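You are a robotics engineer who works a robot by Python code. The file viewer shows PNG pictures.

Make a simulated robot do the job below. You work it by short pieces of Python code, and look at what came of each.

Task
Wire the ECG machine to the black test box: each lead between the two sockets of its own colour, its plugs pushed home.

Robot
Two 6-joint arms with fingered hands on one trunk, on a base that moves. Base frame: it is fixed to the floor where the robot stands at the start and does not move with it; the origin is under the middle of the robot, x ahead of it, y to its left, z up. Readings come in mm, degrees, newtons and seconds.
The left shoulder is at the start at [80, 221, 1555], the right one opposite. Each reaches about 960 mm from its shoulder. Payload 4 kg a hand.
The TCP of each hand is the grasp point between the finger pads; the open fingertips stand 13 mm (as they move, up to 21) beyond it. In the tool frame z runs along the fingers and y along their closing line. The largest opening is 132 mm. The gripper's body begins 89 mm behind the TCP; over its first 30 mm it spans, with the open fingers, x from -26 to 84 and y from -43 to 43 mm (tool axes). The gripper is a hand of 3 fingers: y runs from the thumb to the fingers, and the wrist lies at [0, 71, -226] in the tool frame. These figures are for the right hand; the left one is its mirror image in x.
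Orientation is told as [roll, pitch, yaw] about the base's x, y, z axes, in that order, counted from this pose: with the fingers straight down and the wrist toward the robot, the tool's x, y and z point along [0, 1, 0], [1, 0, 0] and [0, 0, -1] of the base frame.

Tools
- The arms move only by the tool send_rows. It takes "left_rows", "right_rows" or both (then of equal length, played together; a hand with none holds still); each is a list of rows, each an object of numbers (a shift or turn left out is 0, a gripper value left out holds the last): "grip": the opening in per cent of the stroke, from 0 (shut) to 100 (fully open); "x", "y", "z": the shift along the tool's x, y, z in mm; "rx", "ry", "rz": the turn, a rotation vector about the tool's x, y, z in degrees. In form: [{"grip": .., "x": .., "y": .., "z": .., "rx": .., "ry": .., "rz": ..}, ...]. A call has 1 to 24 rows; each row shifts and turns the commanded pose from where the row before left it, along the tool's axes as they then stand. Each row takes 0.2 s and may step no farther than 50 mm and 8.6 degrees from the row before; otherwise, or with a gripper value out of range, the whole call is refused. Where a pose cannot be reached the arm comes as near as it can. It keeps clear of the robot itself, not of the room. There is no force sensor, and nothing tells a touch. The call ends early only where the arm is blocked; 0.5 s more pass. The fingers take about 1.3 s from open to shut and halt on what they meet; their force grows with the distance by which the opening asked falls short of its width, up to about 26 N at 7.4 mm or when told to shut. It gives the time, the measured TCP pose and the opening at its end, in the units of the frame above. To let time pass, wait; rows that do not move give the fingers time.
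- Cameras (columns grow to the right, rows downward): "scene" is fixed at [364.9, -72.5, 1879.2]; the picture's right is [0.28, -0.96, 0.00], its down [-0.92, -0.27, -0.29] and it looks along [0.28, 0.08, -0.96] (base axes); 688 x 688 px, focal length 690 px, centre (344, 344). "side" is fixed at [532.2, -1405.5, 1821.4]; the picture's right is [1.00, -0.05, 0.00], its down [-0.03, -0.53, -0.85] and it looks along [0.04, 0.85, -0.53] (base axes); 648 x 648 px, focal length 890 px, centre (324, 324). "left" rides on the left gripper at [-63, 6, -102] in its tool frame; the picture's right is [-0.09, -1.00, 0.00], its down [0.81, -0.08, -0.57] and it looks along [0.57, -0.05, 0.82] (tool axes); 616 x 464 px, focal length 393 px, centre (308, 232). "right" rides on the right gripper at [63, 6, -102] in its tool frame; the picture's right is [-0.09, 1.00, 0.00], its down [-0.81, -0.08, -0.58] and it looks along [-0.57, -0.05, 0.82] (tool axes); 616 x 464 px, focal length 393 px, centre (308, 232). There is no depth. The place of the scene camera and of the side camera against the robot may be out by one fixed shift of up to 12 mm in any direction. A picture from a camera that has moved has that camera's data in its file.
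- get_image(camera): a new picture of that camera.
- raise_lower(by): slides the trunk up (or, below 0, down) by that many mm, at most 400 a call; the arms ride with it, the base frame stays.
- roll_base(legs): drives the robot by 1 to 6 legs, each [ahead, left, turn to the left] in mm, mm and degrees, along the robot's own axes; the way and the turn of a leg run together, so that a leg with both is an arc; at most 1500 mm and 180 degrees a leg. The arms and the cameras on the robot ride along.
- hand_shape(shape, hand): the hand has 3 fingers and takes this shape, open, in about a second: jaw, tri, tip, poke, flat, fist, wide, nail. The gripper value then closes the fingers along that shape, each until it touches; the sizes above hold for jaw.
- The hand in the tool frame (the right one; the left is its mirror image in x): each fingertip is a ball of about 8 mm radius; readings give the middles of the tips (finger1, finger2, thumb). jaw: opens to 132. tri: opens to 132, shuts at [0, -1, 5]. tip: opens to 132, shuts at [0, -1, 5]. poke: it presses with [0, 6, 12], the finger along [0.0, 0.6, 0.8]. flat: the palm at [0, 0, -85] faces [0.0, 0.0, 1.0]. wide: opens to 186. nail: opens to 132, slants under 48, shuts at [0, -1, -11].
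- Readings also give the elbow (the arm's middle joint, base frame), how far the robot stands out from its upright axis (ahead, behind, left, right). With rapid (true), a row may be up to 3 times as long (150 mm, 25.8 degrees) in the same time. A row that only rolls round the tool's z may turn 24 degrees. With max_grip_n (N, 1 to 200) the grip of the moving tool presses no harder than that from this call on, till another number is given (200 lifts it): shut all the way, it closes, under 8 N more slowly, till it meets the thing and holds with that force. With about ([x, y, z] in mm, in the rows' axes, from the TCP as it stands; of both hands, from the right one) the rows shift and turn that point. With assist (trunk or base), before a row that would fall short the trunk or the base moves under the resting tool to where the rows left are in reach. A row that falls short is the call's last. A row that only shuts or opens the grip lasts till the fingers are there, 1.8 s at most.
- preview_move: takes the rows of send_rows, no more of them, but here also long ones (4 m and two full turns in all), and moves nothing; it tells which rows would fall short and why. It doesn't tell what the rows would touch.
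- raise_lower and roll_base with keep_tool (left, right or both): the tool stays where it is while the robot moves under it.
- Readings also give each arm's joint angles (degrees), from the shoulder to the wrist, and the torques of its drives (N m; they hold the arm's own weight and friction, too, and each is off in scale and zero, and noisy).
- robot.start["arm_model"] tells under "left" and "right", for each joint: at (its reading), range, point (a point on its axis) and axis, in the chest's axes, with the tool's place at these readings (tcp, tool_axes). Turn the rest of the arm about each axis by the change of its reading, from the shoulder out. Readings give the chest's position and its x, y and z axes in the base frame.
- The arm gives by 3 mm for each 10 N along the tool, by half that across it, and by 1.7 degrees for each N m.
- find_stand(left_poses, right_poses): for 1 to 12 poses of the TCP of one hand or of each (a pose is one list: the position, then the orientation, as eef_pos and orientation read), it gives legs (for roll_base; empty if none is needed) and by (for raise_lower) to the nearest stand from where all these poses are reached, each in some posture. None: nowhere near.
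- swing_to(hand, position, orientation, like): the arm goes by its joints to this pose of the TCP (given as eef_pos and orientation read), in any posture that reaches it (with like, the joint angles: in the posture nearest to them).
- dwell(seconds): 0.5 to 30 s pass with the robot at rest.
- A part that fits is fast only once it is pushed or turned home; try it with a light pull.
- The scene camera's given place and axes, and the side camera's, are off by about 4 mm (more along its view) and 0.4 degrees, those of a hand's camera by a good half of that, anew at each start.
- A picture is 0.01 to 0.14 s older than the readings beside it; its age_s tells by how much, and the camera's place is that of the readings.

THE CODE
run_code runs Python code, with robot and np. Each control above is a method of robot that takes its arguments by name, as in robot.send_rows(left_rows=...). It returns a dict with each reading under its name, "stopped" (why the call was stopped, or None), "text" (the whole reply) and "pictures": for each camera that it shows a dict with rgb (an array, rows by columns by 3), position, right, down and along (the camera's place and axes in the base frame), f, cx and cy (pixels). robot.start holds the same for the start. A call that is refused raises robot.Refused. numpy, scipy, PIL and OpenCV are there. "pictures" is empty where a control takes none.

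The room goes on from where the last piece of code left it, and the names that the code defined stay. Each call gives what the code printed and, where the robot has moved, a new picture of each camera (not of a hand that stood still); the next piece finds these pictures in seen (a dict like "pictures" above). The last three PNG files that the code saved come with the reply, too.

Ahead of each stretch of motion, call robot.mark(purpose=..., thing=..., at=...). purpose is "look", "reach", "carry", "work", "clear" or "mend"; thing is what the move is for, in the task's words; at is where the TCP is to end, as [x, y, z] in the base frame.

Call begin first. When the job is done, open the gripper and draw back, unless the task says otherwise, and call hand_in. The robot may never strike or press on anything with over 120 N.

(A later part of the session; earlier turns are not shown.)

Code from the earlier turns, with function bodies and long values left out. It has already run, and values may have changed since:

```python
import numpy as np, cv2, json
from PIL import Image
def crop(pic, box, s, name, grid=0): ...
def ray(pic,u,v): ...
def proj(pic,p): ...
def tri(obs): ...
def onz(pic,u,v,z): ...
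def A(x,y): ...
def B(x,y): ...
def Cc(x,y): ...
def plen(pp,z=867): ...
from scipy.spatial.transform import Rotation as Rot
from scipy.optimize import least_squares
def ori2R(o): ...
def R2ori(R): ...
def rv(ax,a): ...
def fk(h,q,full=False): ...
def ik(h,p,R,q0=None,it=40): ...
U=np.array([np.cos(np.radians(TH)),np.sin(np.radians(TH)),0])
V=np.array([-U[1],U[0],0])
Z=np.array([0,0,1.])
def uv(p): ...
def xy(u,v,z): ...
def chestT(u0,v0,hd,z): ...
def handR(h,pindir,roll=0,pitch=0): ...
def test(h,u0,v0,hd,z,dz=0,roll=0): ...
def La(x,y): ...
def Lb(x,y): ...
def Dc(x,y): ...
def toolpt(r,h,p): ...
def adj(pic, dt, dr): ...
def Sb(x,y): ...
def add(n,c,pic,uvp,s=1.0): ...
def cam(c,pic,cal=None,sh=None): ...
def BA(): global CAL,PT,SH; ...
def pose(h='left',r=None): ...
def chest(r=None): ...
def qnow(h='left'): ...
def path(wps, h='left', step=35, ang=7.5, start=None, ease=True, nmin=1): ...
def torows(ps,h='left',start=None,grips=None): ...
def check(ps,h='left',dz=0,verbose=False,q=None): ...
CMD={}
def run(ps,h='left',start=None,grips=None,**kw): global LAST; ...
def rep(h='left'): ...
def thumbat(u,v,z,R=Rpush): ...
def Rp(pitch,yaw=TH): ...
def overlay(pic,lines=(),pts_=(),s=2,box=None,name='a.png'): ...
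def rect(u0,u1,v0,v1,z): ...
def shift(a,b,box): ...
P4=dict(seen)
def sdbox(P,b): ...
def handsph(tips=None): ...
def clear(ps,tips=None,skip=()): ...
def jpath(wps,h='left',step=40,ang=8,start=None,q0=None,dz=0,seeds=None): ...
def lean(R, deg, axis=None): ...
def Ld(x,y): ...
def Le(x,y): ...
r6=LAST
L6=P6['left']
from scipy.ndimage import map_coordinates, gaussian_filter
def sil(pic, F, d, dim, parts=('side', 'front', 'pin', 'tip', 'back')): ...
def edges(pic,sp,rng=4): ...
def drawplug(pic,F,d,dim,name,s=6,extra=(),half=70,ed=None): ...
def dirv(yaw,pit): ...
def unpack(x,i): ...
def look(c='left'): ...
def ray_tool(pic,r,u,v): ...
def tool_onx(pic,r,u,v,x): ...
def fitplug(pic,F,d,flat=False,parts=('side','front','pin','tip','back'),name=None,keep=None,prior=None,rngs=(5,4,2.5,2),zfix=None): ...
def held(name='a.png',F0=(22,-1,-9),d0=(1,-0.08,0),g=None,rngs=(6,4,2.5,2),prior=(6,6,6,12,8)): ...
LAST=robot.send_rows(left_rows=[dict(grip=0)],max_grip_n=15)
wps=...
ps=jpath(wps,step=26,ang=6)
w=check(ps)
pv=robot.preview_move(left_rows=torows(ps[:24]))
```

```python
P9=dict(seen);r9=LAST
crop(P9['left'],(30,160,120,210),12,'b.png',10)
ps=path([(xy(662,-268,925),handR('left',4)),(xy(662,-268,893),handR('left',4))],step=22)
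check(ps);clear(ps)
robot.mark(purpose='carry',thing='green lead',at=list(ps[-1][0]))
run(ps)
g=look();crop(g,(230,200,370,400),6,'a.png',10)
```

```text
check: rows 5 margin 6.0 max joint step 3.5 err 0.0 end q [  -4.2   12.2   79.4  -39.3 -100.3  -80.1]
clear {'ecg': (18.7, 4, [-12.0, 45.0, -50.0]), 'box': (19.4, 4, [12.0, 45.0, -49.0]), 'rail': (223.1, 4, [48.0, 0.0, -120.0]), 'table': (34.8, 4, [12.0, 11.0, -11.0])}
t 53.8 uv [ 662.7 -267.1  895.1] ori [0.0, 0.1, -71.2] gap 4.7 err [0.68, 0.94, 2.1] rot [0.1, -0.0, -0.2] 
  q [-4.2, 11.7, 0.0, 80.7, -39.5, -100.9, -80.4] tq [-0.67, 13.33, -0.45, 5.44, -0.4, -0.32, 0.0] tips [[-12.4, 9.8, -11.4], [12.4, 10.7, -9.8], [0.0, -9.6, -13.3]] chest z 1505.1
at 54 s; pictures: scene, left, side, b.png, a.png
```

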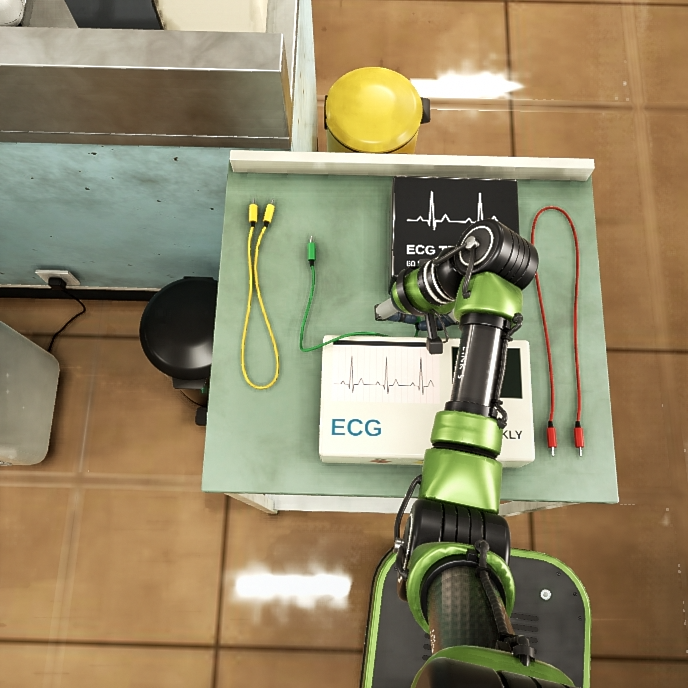

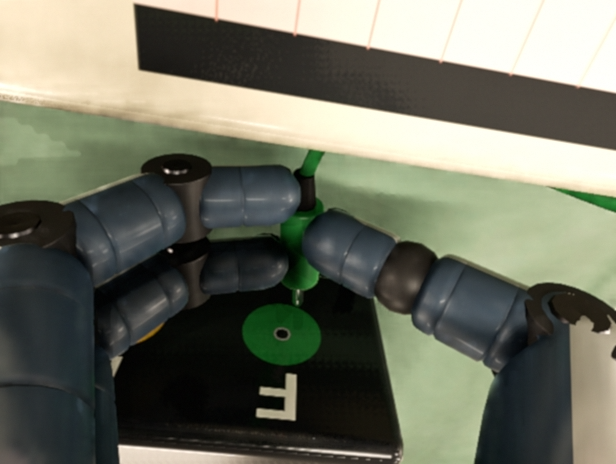

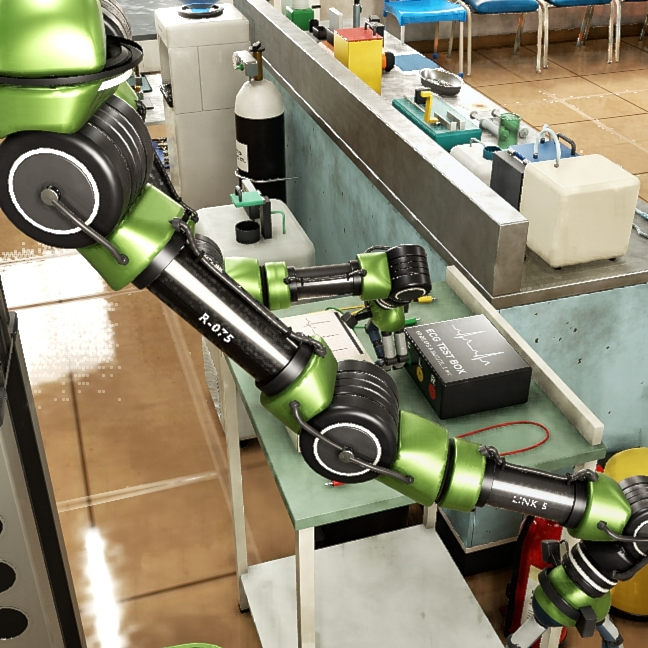

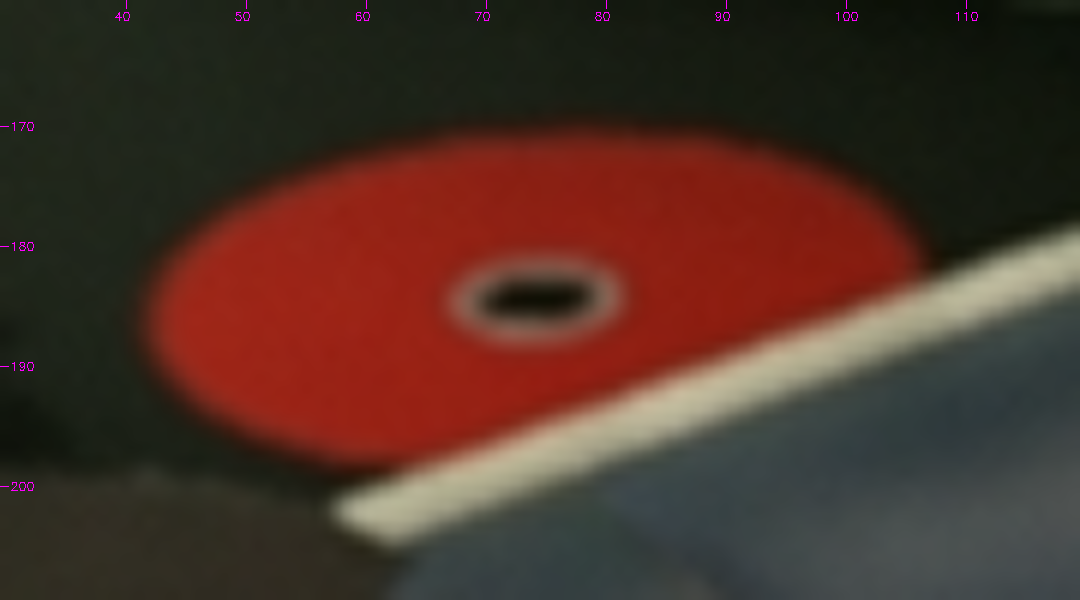

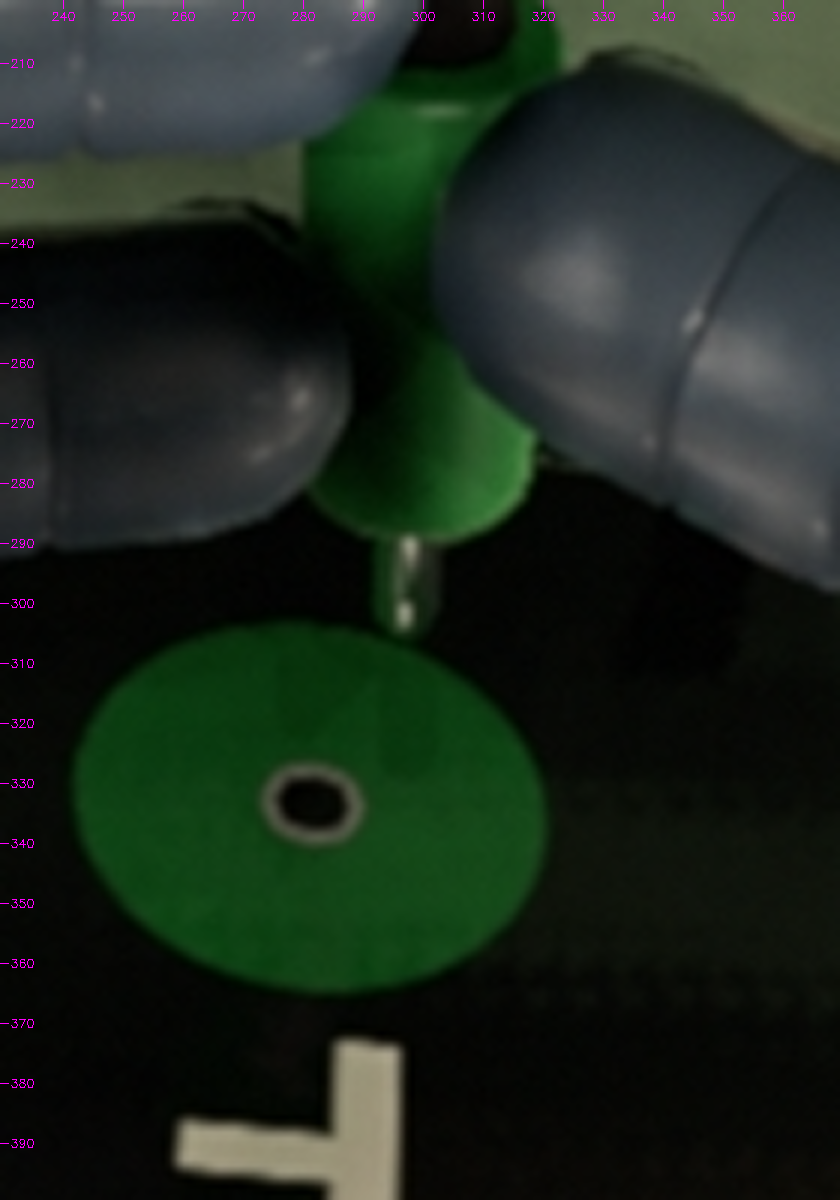

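```python
P10=dict(seen);r10=LAST
def zoom(pic,box,s,name,gamma=0.6,grid=5):
    im=(255*(pic['rgb']/255.)**gamma).astype(np.uint8);crop(im,box,s,name,grid)
zoom(g,(265,190,335,320),10,'a.png')
zoom(L6,(270,175,340,305),10,'b.png')
zoom(P9['left'],(265,190,335,320),10,'c.png')
```

```text
at 54 s; pictures: a.png, b.png, c.png
```

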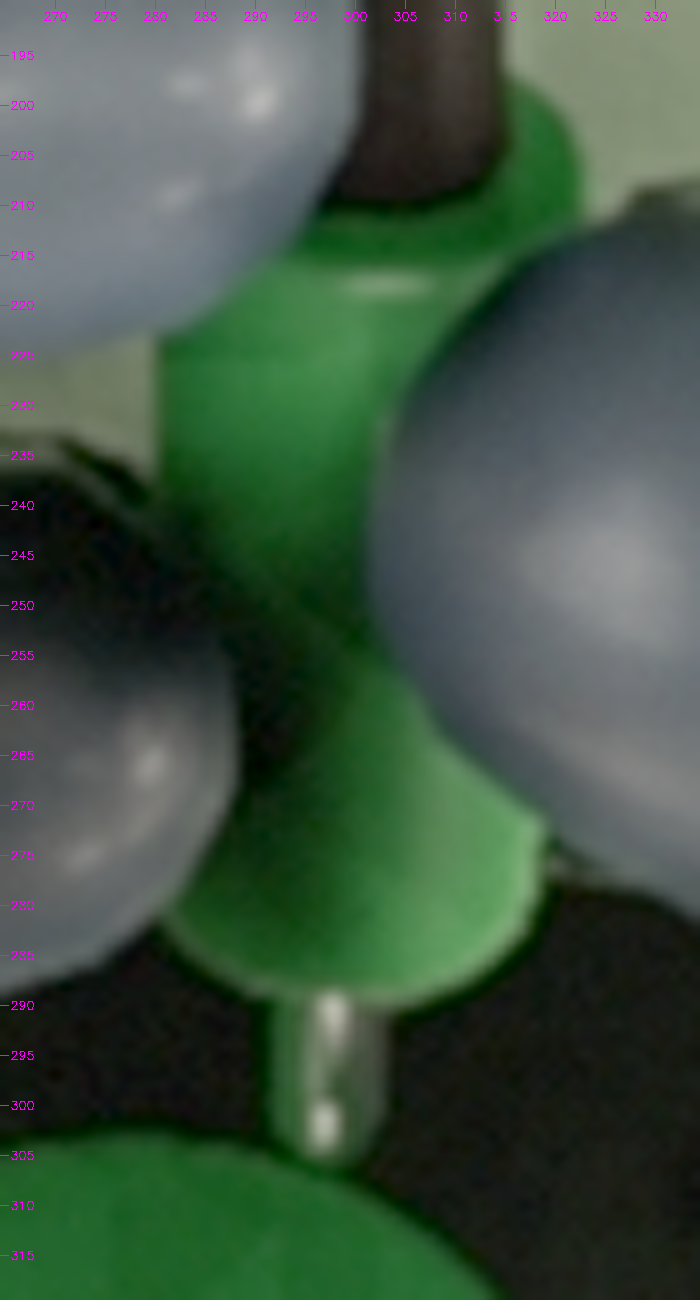

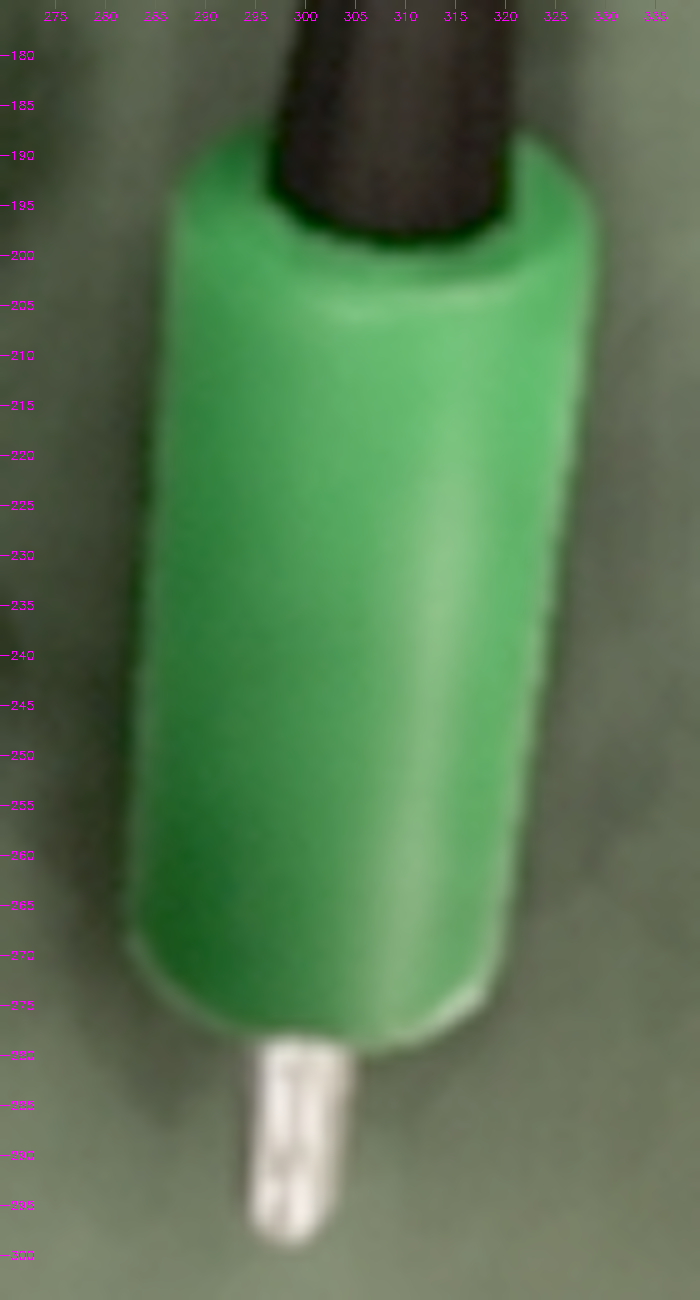

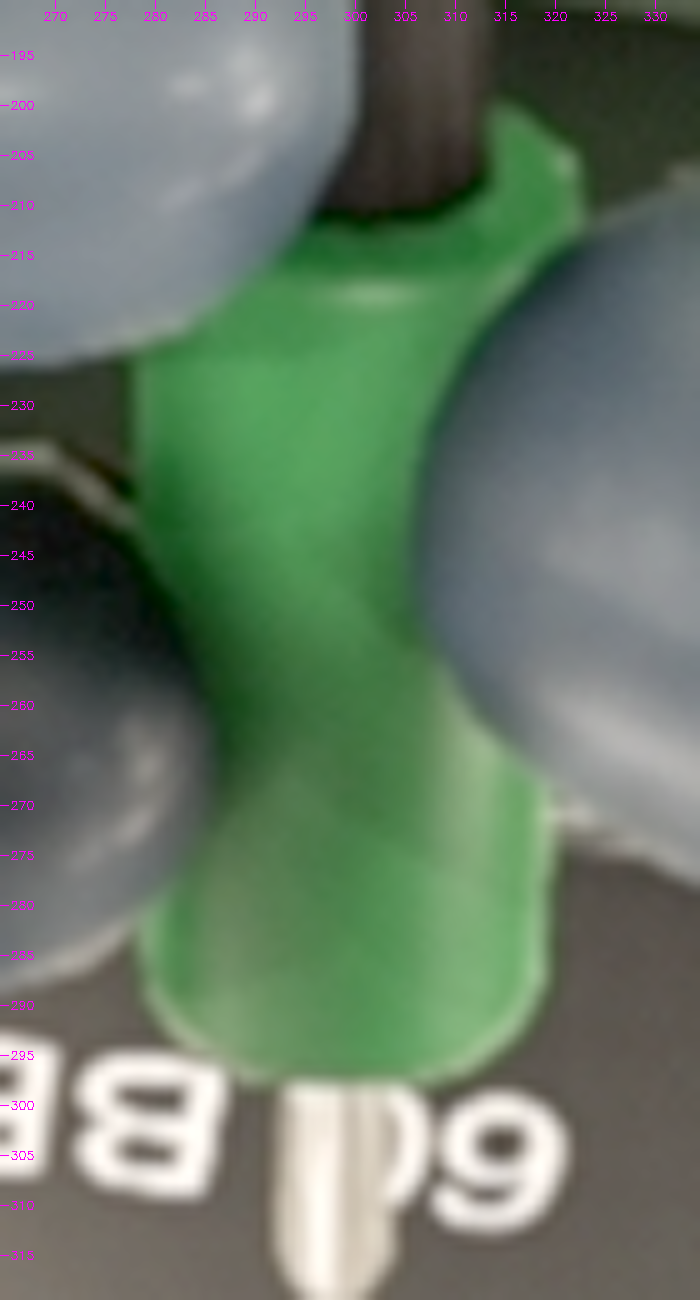

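```python
def curves(pic,F,d,dim):
    C=pic['position']
    def frame(X):
        w=C-X;w=w-(w@d)*d;L=np.linalg.norm(w);return w/L,np.cross(d,w/L),L
    e1,e2,L=frame(F)
    def line(r,s0,s1,sg):
        c=r/L;nn=c*e1+sg*np.sqrt(1-c*c)*e2;return [F+s*d+r*nn for s in(s0,s1)]
    def arc(r,s,a0,a1): return [F+s*d+r*(np.cos(a)*e1+np.sin(a)*e2) for a in np.radians(np.linspace(a0,a1,25))]
    sg=1 if proj(pic,F+e2)[0]>proj(pic,F)[0] else -1
    cv={'R':line(dim['rb'],-30,2,sg),'L':line(dim['rb'],-30,2,-sg),'pR':line(dim['rp'],0,16,sg),'pL':line(dim['rp'],0,16,-sg),
     'front':arc(dim['rb']-0.1,-0.3,-95,95),'back':arc(dim['rb']-0.2,-dim['lb']+0.3,85,275),'rel':arc(dim['rr'],-dim['lb'],-90,90)}
    X=F+(dim['lp']-dim['rp'])*d;w=(X-C)/np.linalg.norm(X-C);t=d-(d@w)*w;t/=np.linalg.norm(t);b=np.cross(w,t)
    cv['tip']=[X+dim['rp']*(np.cos(a)*t+np.sin(a)*b) for a in np.radians(np.linspace(-90,90,13))]
    return {k:np.array([proj(pic,p) for p in v]) for k,v in cv.items()}
def sdist(q,pl):
    a=pl[:-1];e=pl[1:]-a;t=np.clip(((q-a)*e).sum(1)/(e*e).sum(1),0,1);dd=q-(a+t[:,None]*e);i=(dd*dd).sum(1).argmin()
    return np.linalg.norm(dd[i])*np.sign(e[i,0]*dd[i,1]-e[i,1]*dd[i,0])
def marks(o,s,m): return {k:[np.array([o[0]+x/s-0.5,o[1]+y/s-0.5]) for x,y in v] for k,v in m.items()}
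def mres(pic,F,d,dim,M):
    cv=curves(pic,F,d,dim);return [sdist(q,cv[k]) for k,v in M.items() for q in v]
M6=marks((270,175),10,dict(L=[(168,250),(150,500),(128,900)],R=[(598,230),(555,600),(507,930)],front=[(160,990),(230,1037),(370,1053),(440,1035),(485,1000)],back=[(530,135),(580,185),(200,150)],rel=[(405,250)],pL=[(254,1060),(249,1200)],pR=[(352,1060),(338,1200)],tip=[(288,1246)]))
M10=marks((265,190),10,dict(L=[(157,350),(157,480)],R=[(583,190),(546,840)],front=[(170,930),(230,985),(410,1005),(480,975),(530,925)],back=[(510,72),(560,110)],rel=[(395,212)],pL=[(268,1030),(268,1100)],pR=[(390,1030),(386,1100)],tip=[(325,1165)]))
M9=marks((265,190),10,dict(L=[(133,380),(135,500),(138,930)],R=[(586,200),(552,850),(548,950)],front=[(165,1030),(230,1078),(440,1080),(500,1050),(535,1005)],back=[(495,98),(560,140)],rel=[(375,225)],pL=[(275,1120),(273,1230)],pR=[(397,1250)],tip=[(332,1308)]))
Lc6=cam('left',L6)
def f(y): return mres(Lc6,xy(y[0],y[1],867.8),dirv(y[2],0),dict(rb=y[3],lb=y[4],lp=y[5],rp=y[6],rr=y[7]),M6)
o=least_squares(f,[827,-157,-63.5,6.1,27.7,13.3,1.6,3.5]);print(np.round(o.x,2).tolist(),np.round(o.fun,1))
DM=dict(zip(['rb','lb','lp','rp','rr'],o.x[3:]));DM['lr']=10
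def toold(a,b): return np.array([np.cos(np.radians(a))*np.cos(np.radians(b)),np.sin(np.radians(a))*np.cos(np.radians(b)),np.sin(np.radians(b))])
def mfit(pic,r,M,name=None,y0=(21,-1,-9,-4,0)):
    Lc=cam('left',pic);p,R=pose('left',r)
    def f(y): return mres(Lc,p+R@y[:3],R@toold(y[3],y[4]),DM,M)
    o=least_squares(f,np.array(y0,float),loss='soft_l1',f_scale=0.5);y=o.x
    cov=np.linalg.inv(o.jac.T@o.jac)*0.3**2
    F,d=p+R@y[:3],R@toold(y[3],y[4])
    print('front(tool) yaw pitchdown',y,'+-',np.sqrt(np.diag(cov)),'rms %.2f'%np.sqrt(np.mean(o.fun**2)),'| tip uv',uv(F+DM['lp']*d),'dir yaw %.1f up %.1f'%(np.degrees(np.arctan2(d@V,d@U)),np.degrees(np.arcsin(d[2]))))
    return y
y9=mfit(P9['left'],r9,M9);y10=mfit(g,r10,M10)
def discpts(pic,c,rad,n=48,ch=None,rng=5):
    pass
def fitdisc(pic,C0,yaw=0,rad=None,skip=None,name=None,r0=14.0):
    Lc=cam('left',pic) if 'cal' not in pic else pic;im=gaussian_filter(pic['rgb'].astype(float),(0.5,0.5,0))
    y=np.r_[uv(C0),yaw,r0 if rad is None else rad];an=np.radians(np.arange(0,360,7.5))
    def P(y,k=1.0):
        e=dirv(y[3]+90,0);return np.array([proj(Lc,xy(*y[:3])+k*y[4]*(np.cos(a)*e+np.sin(a)*Z)) for a in an])
    for rng in(7,4,2):
        a=P(y);tn=np.roll(a,-1,0)-np.roll(a,1,0);n=np.c_[tn[:,1],-tn[:,0]];n/=np.linalg.norm(n,axis=1)[:,None];ts=np.arange(-rng,rng+.01,.2);E=[];ok=[]
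        for i in range(len(an)):
            xs=a[i]+ts[:,None]*n[i];pr=np.array([map_coordinates(im[...,c],[xs[:,1],xs[:,0]],order=1,mode='nearest') for c in range(3)]).T
            lum=pr@[0.3,0.59,0.11];gm=np.abs(np.gradient(gaussian_filter(lum,2.5)));E.append(xs[gm.argmax()]);ok.append(skip is None or not skip(a[i]))
        E=np.array(E);ok=np.array(ok)
        def f(y): return np.r_[((P(y)-E)*n).sum(1)[ok]/0.3,(y[3]-yaw)/1.0,0 if rad is None else (y[4]-rad)/0.005,0 if rad is not None else (y[0]-uv(C0)[0])/0.05]
        o=least_squares(f,y,loss='soft_l1');y=o.x
    print('disc',np.round(y,2).tolist(),'rms %.2f'%np.sqrt(np.mean(o.fun**2)),'centre px',proj(Lc,xy(*y[:3])))
    if name:
        c0=proj(Lc,xy(*y[:3]));overlay(Lc,[],[xy(*y[:3])]+[xy(*y[:3])+y[4]*(np.cos(a)*dirv(y[3]+90,0)+np.sin(a)*Z) for a in an[ok]],s=8,box=(int(c0[0])-55,int(c0[1])-55,int(c0[0])+55,int(c0[1])+50),name=name)
    return y
hole=(230+312/6-0.5,200+801/6-0.5)
def onu(pic,uvp,u):
    o,d=ray(pic,*uvp);return o+d*(u-o@U)/(d@U)
Lc=cam('left',g)
C0=onu(Lc,hole,709);print(uv(C0))
yd=fitdisc(g,C0,name='a.png')
print('red socket from hover',uv(onu(cam('left',P9['left']),(30+535/12-0.5,160+299/12-0.5),708.5)))
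Sc=cam('scene',P4['scene']);print('scene+hand',uv(tri([(Lc,*hole),(Sc,370+277/6-0.5,160+784/6-0.5)])[0]))
```

```text
[827.35, -157.55, -63.4, 6.23, 28.22, 13.54, 1.59, 3.27] [-0.1  0.3  0.1  0.3 -0.3  0.2  0.1  0.1  0.1 -0.2 -0.2 -0.5  0.2  0.4
 -0.   0.4 -0.3  0.1  0.  -0. ]
front(tool) yaw pitchdown [ 19.2  -1.8 -10.4  -3.8  -3.1] +- [0.2 0.1 0.3 0.2 0.4] rms 0.54 | tip uv [ 694.3 -264.   985.4] dir yaw 7.4 up 3.4
front(tool) yaw pitchdown [21.1 -1.1 -3.9 -3.   2.1] +- [0.4 0.1 0.4 0.2 0.6] rms 0.95 | tip uv [ 697.1 -262.7  898.5] dir yaw 7.2 up -2.1
[ 709.  -266.7  900.9]
disc [709.0, -266.65, 900.19, -0.1, 13.91] rms 1.25 centre px [281.8 331.6]
red socket from hover [ 708.5 -375.8  900.7]
scene+hand [ 707.8 -266.6  901.8]
at 54 s; pictures: a.png
```

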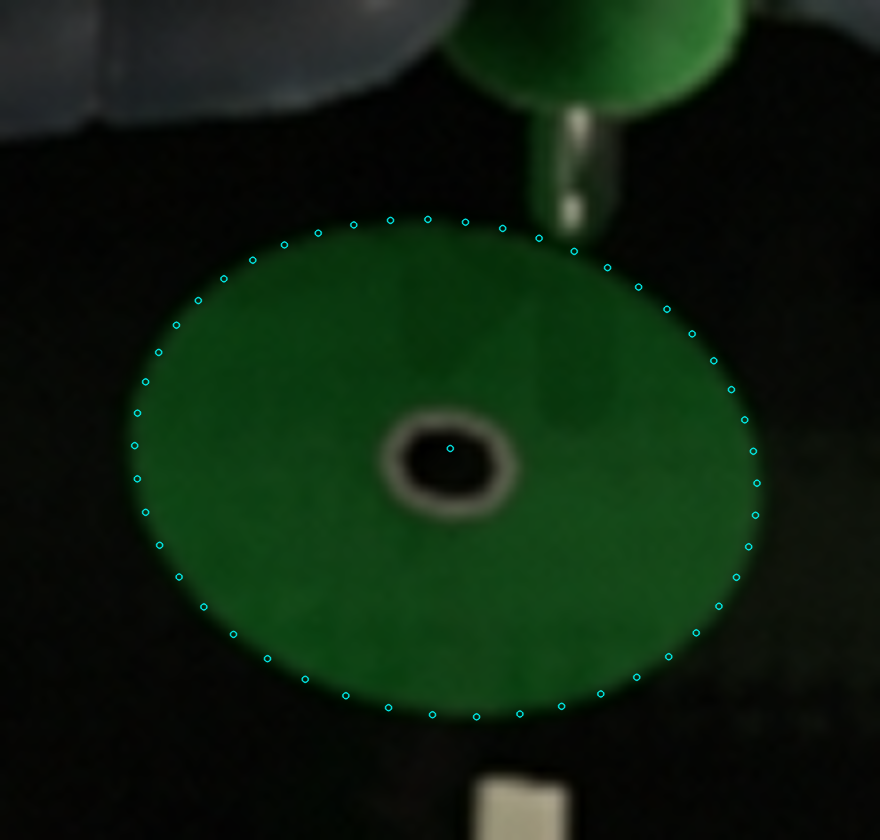

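```python
Dc_=cam('side',P10['side']);p,R=pose();F=p+R@y10[:3];d=R@toold(*y10[3:])
gs=dict(Dc_);gs['rgb']=(255*(Dc_['rgb']/255.)**0.6).astype(np.uint8)
overlay(gs,[],[F+13.5*d,F,C0]+[p+R@np.array(t) for t in LAST['left_fingertips']],s=20,box=(375,335,425,380),name='a.png')
im=g['rgb'][280:380,235:335].astype(float);im=np.clip((im-5)*3.2,0,255).astype(np.uint8)
Image.fromarray(cv2.resize(im,None,fx=8,fy=8,interpolation=cv2.INTER_CUBIC)).save('b.png')
def refine(pic,r,M,y,rng=1.6):
    Lc=cam('left',pic);p,R=pose('left',r);cv=curves(Lc,p+R@y[:3],R@toold(y[3],y[4]),DM);im=pic['rgb'].astype(float);out={}
    ts=np.arange(-rng-1.5,rng+1.51,0.1)
    for k,v in M.items():
        out[k]=[]
        for q in v:
            pl=cv[k];a=pl[:-1];e=pl[1:]-a;t=np.clip(((q-a)*e).sum(1)/(e*e).sum(1),0,1);i=((q-(a+t[:,None]*e))**2).sum(1).argmin()
            tt=e[i]/np.linalg.norm(e[i]);n=np.array([-tt[1],tt[0]]);pr=0
            for kk in(-1,0,1):
                xs=q+kk*tt+ts[:,None]*n;pr=pr+np.array([map_coordinates(im[...,c],[xs[:,1],xs[:,0]],order=3,mode='nearest',prefilter=False) for c in range(3)]).T
            gm=np.abs(np.gradient(pr@[0.3,0.59,0.11]))+0.5*np.linalg.norm(np.gradient(pr,axis=0),axis=1);gm[np.abs(ts)>rng]=0
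            out[k].append(q+ts[gm.argmax()]*n)
    return out
p6,R6=pose('left',r6);y6=np.r_[R6.T@(xy(827.35,-157.55,867.8)-p6),0,0]
M6r=refine(L6,r6,M6,y6)
def f(y): return mres(Lc6,xy(y[0],y[1],867.8),dirv(y[2],0),dict(rb=y[3],lb=y[4],lp=y[5],rp=y[6],rr=y[7]),M6r)
o=least_squares(f,[827,-157,-63.5,6.1,27.7,13.3,1.6,3.5],loss='soft_l1',f_scale=0.5);print(np.round(o.x,2).tolist(),np.round(o.fun,1))
DM=dict(zip(['rb','lb','lp','rp','rr'],o.x[3:]));DM['lr']=10
M9r=refine(P9['left'],r9,M9,y9);M10r=refine(g,r10,M10,y10)
y9=mfit(P9['left'],r9,M9r);y10=mfit(g,r10,M10r)
p,R=pose();print(list(zip([k for k,v in M10r.items() for q in v],np.round(mres(cam('left',g),p+R@y10[:3],R@toold(*y10[3:]),DM,M10r),1).tolist())))
```

```text
[827.27, -157.36, -63.45, 6.16, 27.89, 13.57, 1.33, 3.28] [ 0.1  0.2  0.9  0.5 -0.1  0.3  1.   1.  -0.6 -0.4 -0.3 -0.5  0.1  0.5
 -0.   0.1 -0.1 -0.4  0.5  0. ]
front(tool) yaw pitchdown [ 18.4  -1.7 -11.2  -3.6  -2.8] +- [0.3 0.1 0.3 0.2 0.4] rms 0.76 | tip uv [ 693.6 -264.2  986.2] dir yaw 7.2 up 3.1
front(tool) yaw pitchdown [18.9 -0.9 -6.  -3.4  4.3] +- [0.4 0.1 0.4 0.2 0.6] rms 1.02 | tip uv [ 694.9 -263.   900. ] dir yaw 7.6 up -4.3
[('L', -1.6), ('L', -0.1), ('R', 0.7), ('R', 0.1), ('front', -0.3), ('front', -0.1), ('front', -0.3), ('front', -0.1), ('front', -0.2), ('back', -0.1), ('back', 0.1), ('rel', 0.2), ('pL', 2.5), ('pL', 2.3), ('pR', -0.8), ('pR', -0.7), ('tip', 1.3)]
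at 54 s; pictures: a.png, b.png
```

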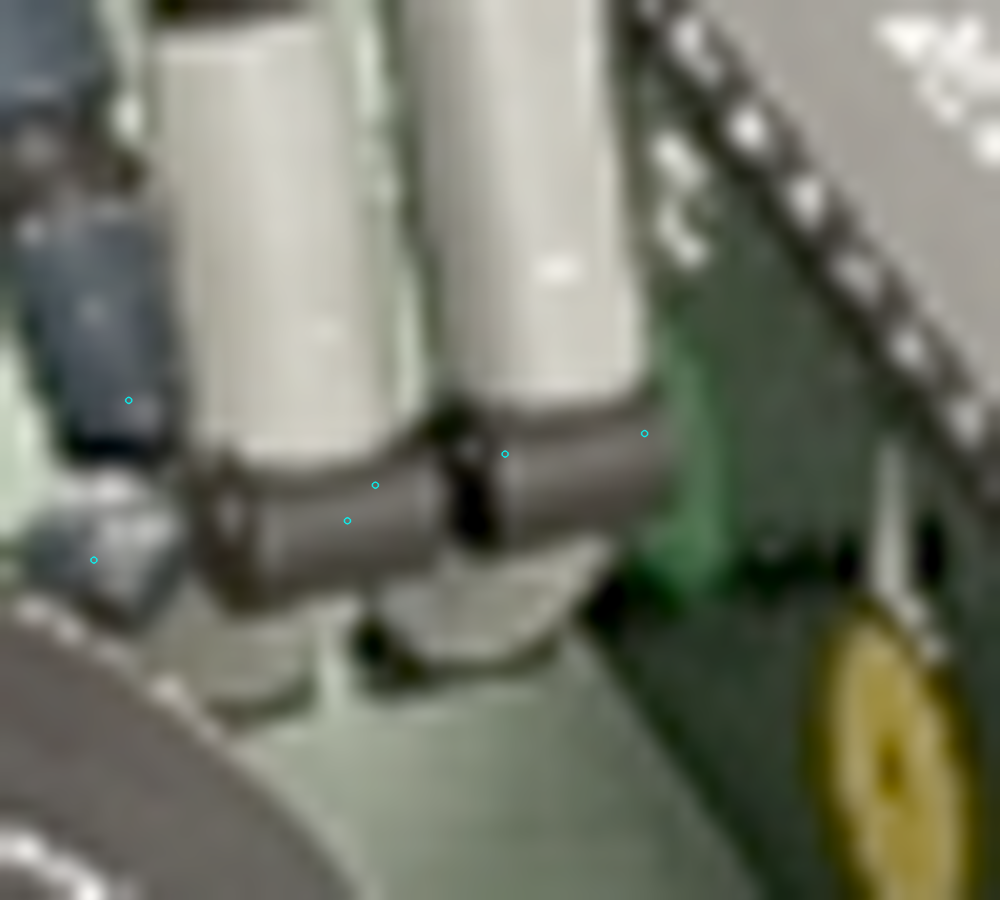

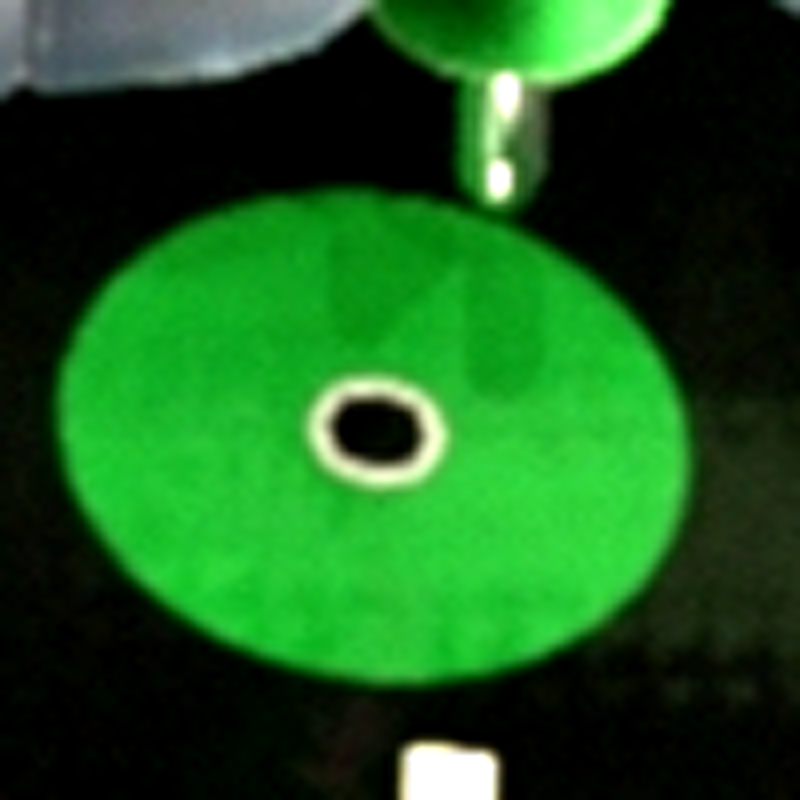

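```python
def aim(tipT,dT,target,ddes=U,R=None):
    # tool pose that puts the tip (tool coords) on target with the plug along ddes, least turn from R
    R=pose()[1] if R is None else R
    d=R@dT;ax=np.cross(d,ddes);a=np.arcsin(min(1,np.linalg.norm(ax)))
    R2=(Rot.from_rotvec(ax/np.linalg.norm(ax)*a).as_matrix() if a>1e-6 else np.eye(3))@R
    return target-R2@tipT,R2
def tip_on_ray(pic,r,px,ztool=None,xtool=None):
    o,d=ray_tool(pic,r,*px)
    return o+d*((ztool-o[2])/d[2] if ztool is not None else (xtool-o[0])/d[0])
dT=toold(-3.3,3.8)
# centre of the pin's round end: 1.6 mm behind the tip, seen at about 4.7 px inside the outline
cT=tip_on_ray(g,r10,(297.1,301.3),ztool=-5.4);print(cT)
tipT=cT+1.6*dT
HOLE=xy(708.5,-266.65,900.9)
tg=aim(tipT,dT,HOLE-3.5*U)
ps=path([tg],step=4,ang=3);check(ps);clear(ps)
robot.mark(purpose='carry',thing='green lead',at=list(ps[-1][0]))
run(ps)
g=look();zoom(g,(255,190,345,360),8,'a.png')
p,R=pose();print('tip pred',uv(p+R@tipT),'hole px pred',proj(cam('left',g),HOLE))
```

```text
[30.4 -1.3 -5.4]
check: rows 4 margin 15.6 max joint step 2.5 err 0.0 end q [ -4.2  10.1  82.1 -40.2 -93.2 -83.8]
clear {'ecg': (19.8, 0, [-12.0, 45.0, -50.0]), 'box': (15.5, 3, [12.0, 11.0, -10.0]), 'rail': (221.7, 3, [48.0, 0.0, -120.0]), 'table': (35.0, 3, [-12.0, 10.0, -11.0])}
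t 55.1 uv [ 674.1 -265.1  894.2] ori [3.5, 0.0, -78.4] gap 4.7 err [0.62, 1.1, 0.7] rot [-0.05, -0.3, -0.3] 
  q [-4.1, 9.8, 0.0, 83.0, -40.1, -93.8, -84.0] tq [-0.78, 12.68, -0.64, 5.84, -0.46, -0.24, 0.0] tips [[-12.4, 9.8, -11.4], [12.4, 10.7, -9.8], [0.0, -9.6, -13.3]] chest z 1505.1
tip pred [ 705.7 -265.4  901.4] hole px pred [293.3 307.6]
at 55 s; pictures: scene, left, side, a.png
```

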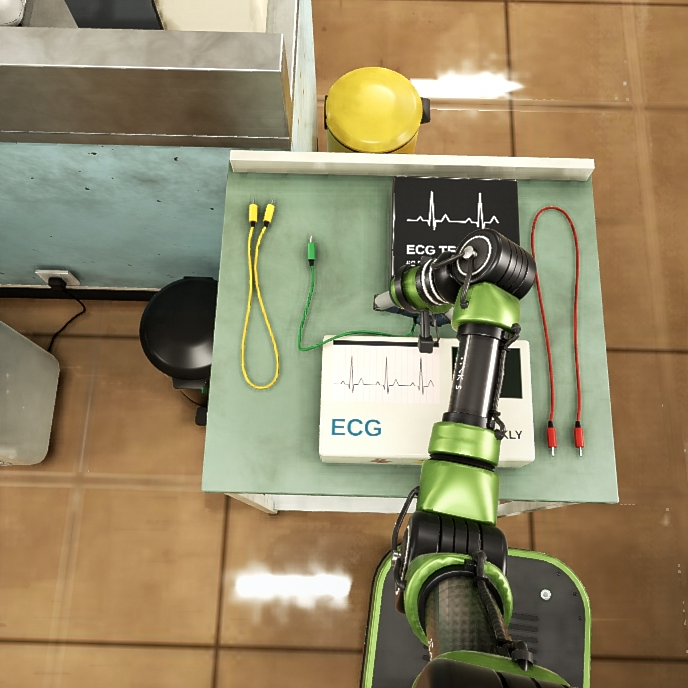

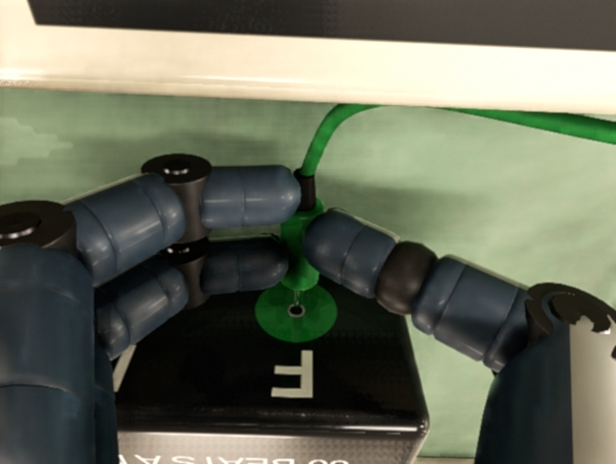

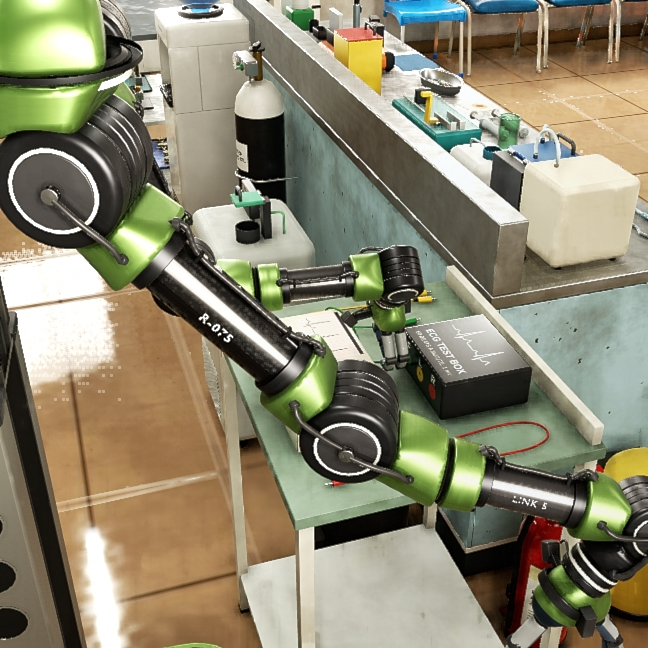

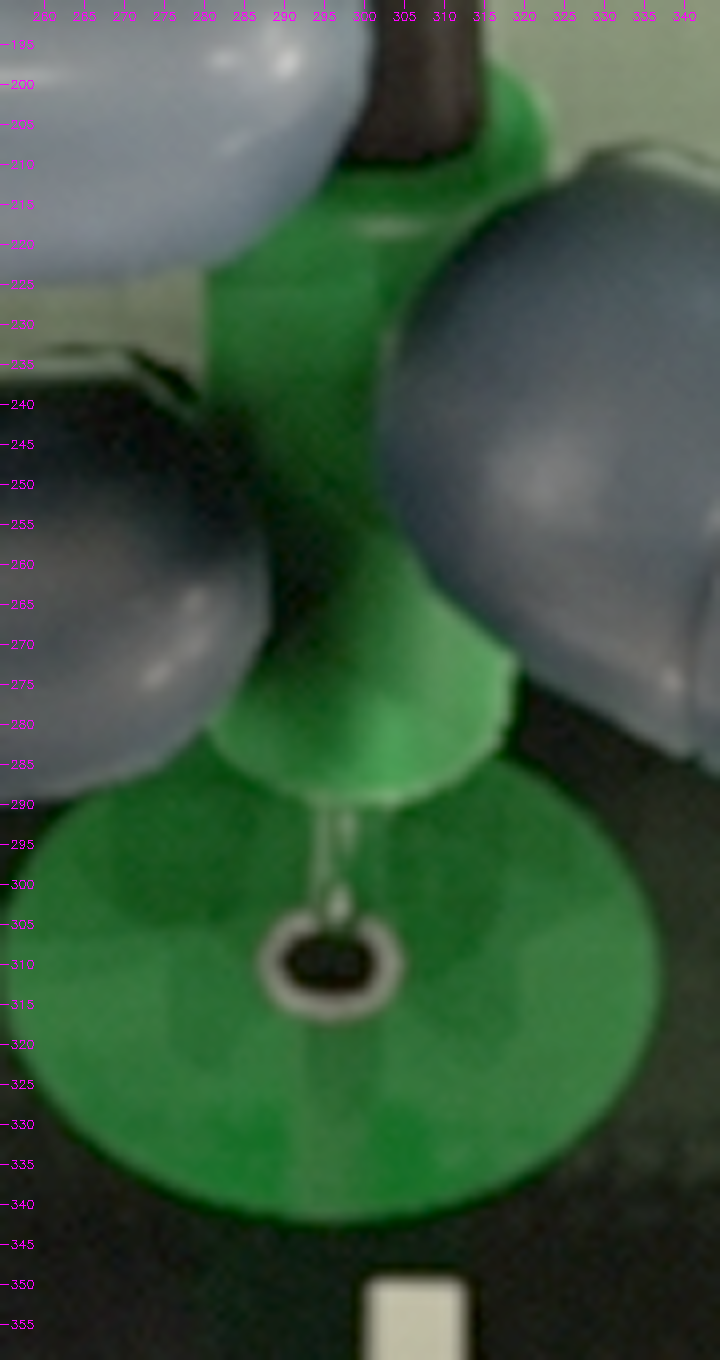

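```python
P11=dict(seen);r11=LAST
def mirror_pts(F,d,hole,n=U):
    m=lambda X:X-2*((X-hole)@n)*n
    return m(F),d-2*(d@n)*n
Lc=cam('left',g);p,R=pose()
hp=(295.9,310.0);H=onu(Lc,hp,708.5);print(uv(H))
x0,y0,x1,y1=265,285,330,350;s=14
im=g['rgb'][y0:y1,x0:x1].astype(float)
gi=look()['rgb'][y0:y1,x0:x1].astype(float);im=(im+gi)/2
im[...,0]=(im[...,0]-5)*7;im[...,1]=(im[...,1]-30)*4;im[...,2]=(im[...,2]-5)*7
c=cv2.resize(np.clip(im,0,255).astype(np.uint8),None,fx=s,fy=s,interpolation=cv2.INTER_CUBIC).copy()
Image.fromarray(c).save('b.png')
o,dr=ray(Lc,296.8,301.3)
for cgap,col in [(2.5,(255,0,0)),(4.1,(255,0,255)),(5.7,(0,0,255))]:
    Cn=o+dr*(708.5-cgap-o@U)/(dr@U);d=R@dT;F=Cn-11.95*d;Fm,dm=mirror_pts(F,d,H)
    print(cgap,uv(Cn))
    for a in np.radians(np.arange(0,360,12)):
        q=proj(Lc,Fm+6.1*(np.cos(a)*V+np.sin(a)*Z));cv2.circle(c,(int((q[0]-x0+.5)*s),int((q[1]-y0+.5)*s)),3,col,-1)
Image.fromarray(c).save('a.png')
```

```text
[ 708.5 -265.7  901.9]
2.5 [ 706.  -265.5  900.2]
4.1 [ 704.4 -265.5  901.6]
5.7 [ 702.8 -265.5  903. ]
at 55 s; pictures: b.png, a.png
```

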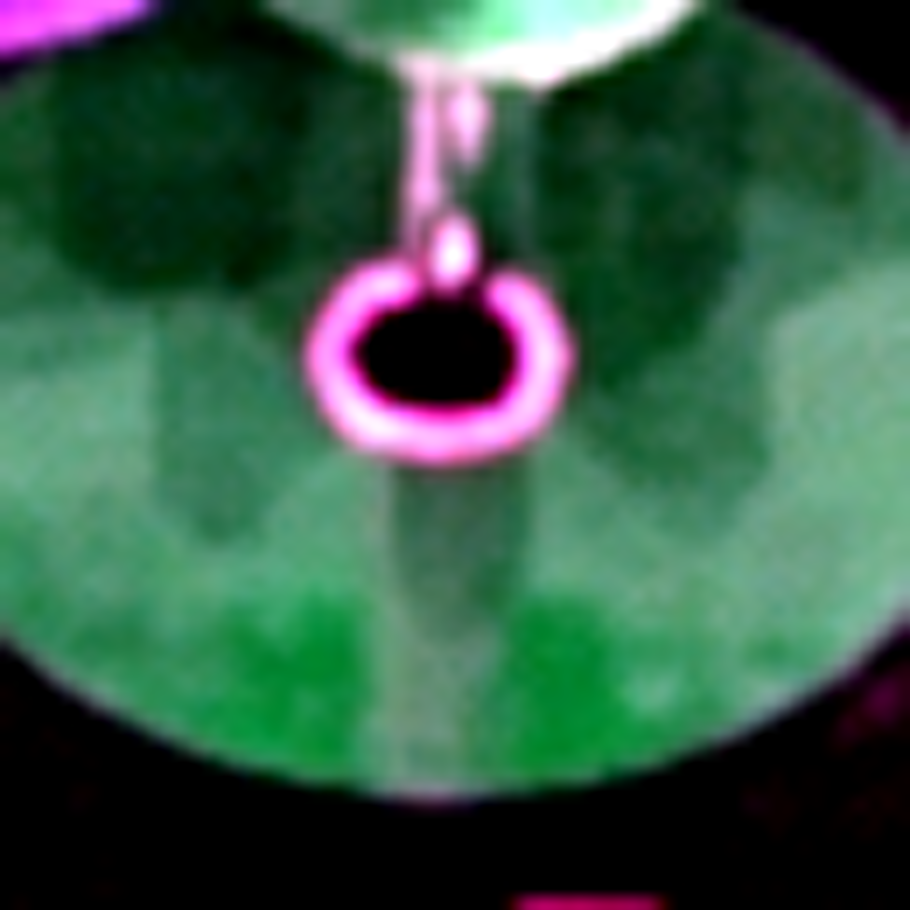

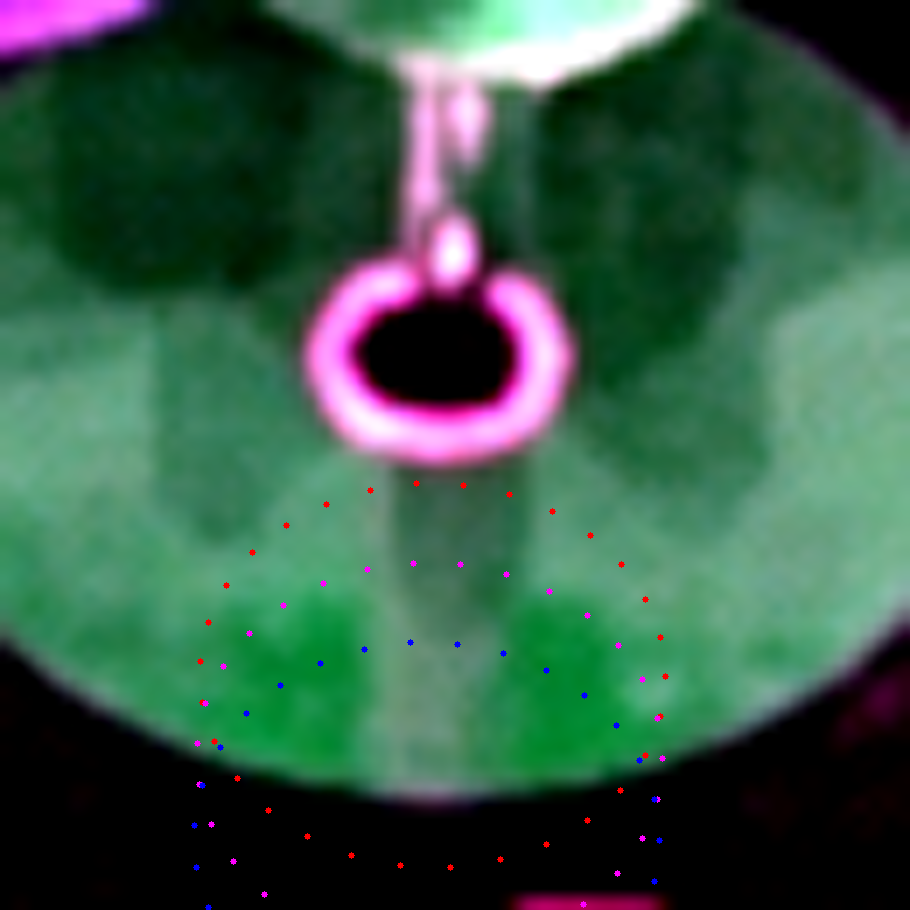

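```python
p,R=pose();st=(p,R)
ps=[(p+xy(k,-0.2,0.1),R) for k in (2.5,5,7)]
robot.mark(purpose='work',thing='green lead',at=list(p+xy(18,0,0)))
run(ps)
g=look();zoom(g,(255,190,345,360),8,'a.png')
```

```text
t 56.1 uv [ 680.3 -265.9  893.4] ori [3.5, 0.0, -78.4] gap 4.6 err [-0.7, -0.61, -0.9] rot [0.0, 0.0, 0.0] 
  q [-4.0, 10.6, 0.0, 81.9, -40.1, -93.4, -83.9] tq [-1.54, 14.93, -0.91, 5.95, -0.55, 0.03, 0.24] tips [[-12.4, 9.8, -11.4], [12.4, 10.7, -9.8], [0.0, -9.6, -13.3]] chest z 1505.1
at 56 s; pictures: scene, left, side, a.png
```

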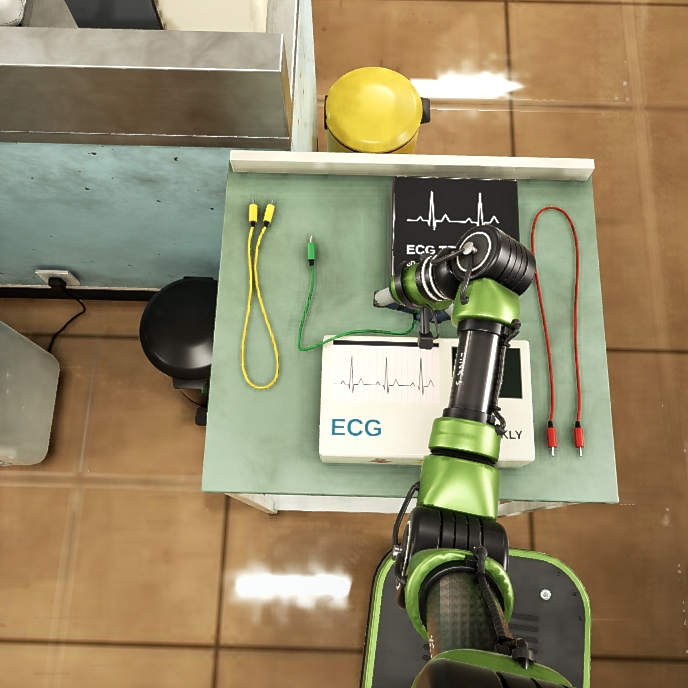

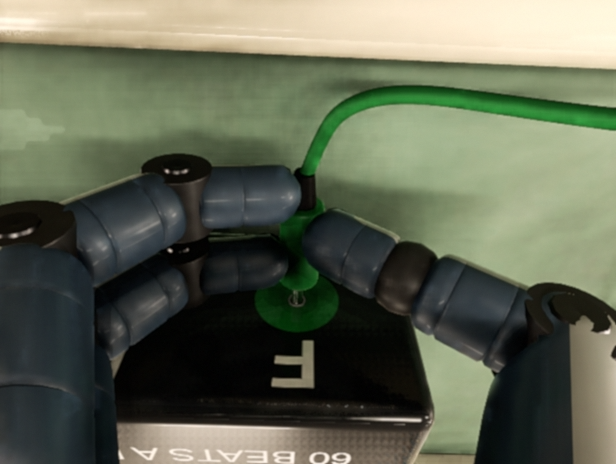

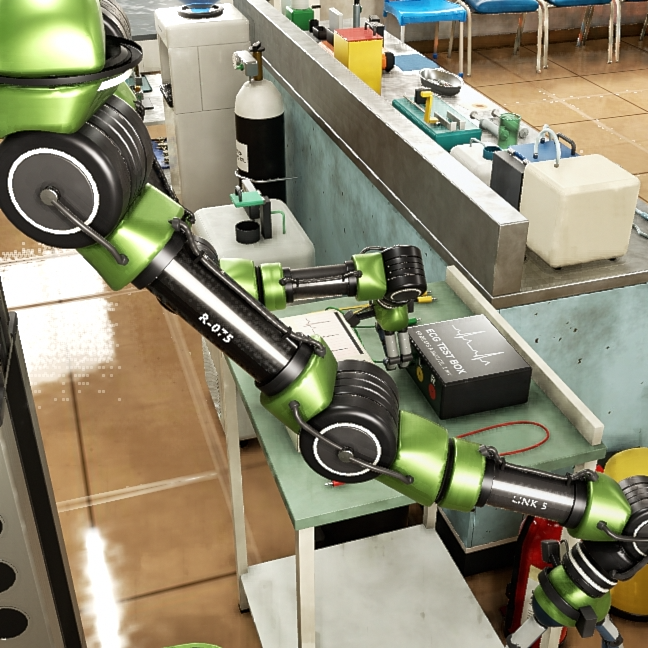

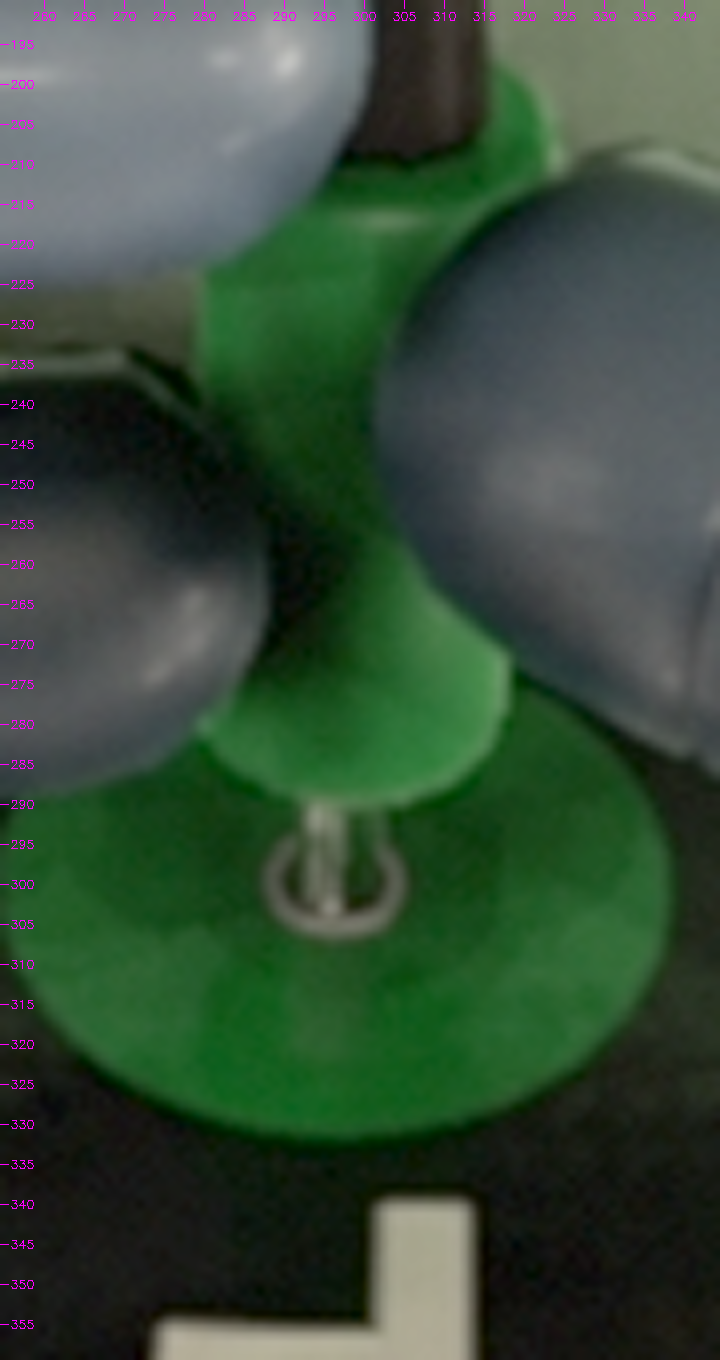

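```python
st=CMD['left']
ps=[(st[0]+xy(k,0,0.5*min(1,k/5)),st[1]) for k in (2.5,5,7.5,10,12.5)]
run(ps,start=st)
g=look();zoom(g,(255,190,345,360),8,'a.png')
gS=look('scene');print('box',shift(P10['scene'],gS,(395,180,450,240)))
```

```text
t 57.5 uv [ 686.4 -266.2  894.5] ori [3.3, 0.0, -78.3] gap 4.6 err [-7.19, -0.94, -0.3] rot [0.01, -0.2, -0.1] 
  q [-3.8, 12.2, 0.0, 79.6, -40.1, -93.0, -83.8] tq [-1.13, 21.39, -0.64, 8.01, -0.78, 2.48, 1.18] tips [[-12.4, 9.8, -11.4], [12.4, 10.7, -9.8], [0.0, -9.6, -13.3]] chest z 1505.6
box ([-0.0, -0.009999999776482582], 1.0)
at 57 s; pictures: scene, left, side, a.png
```

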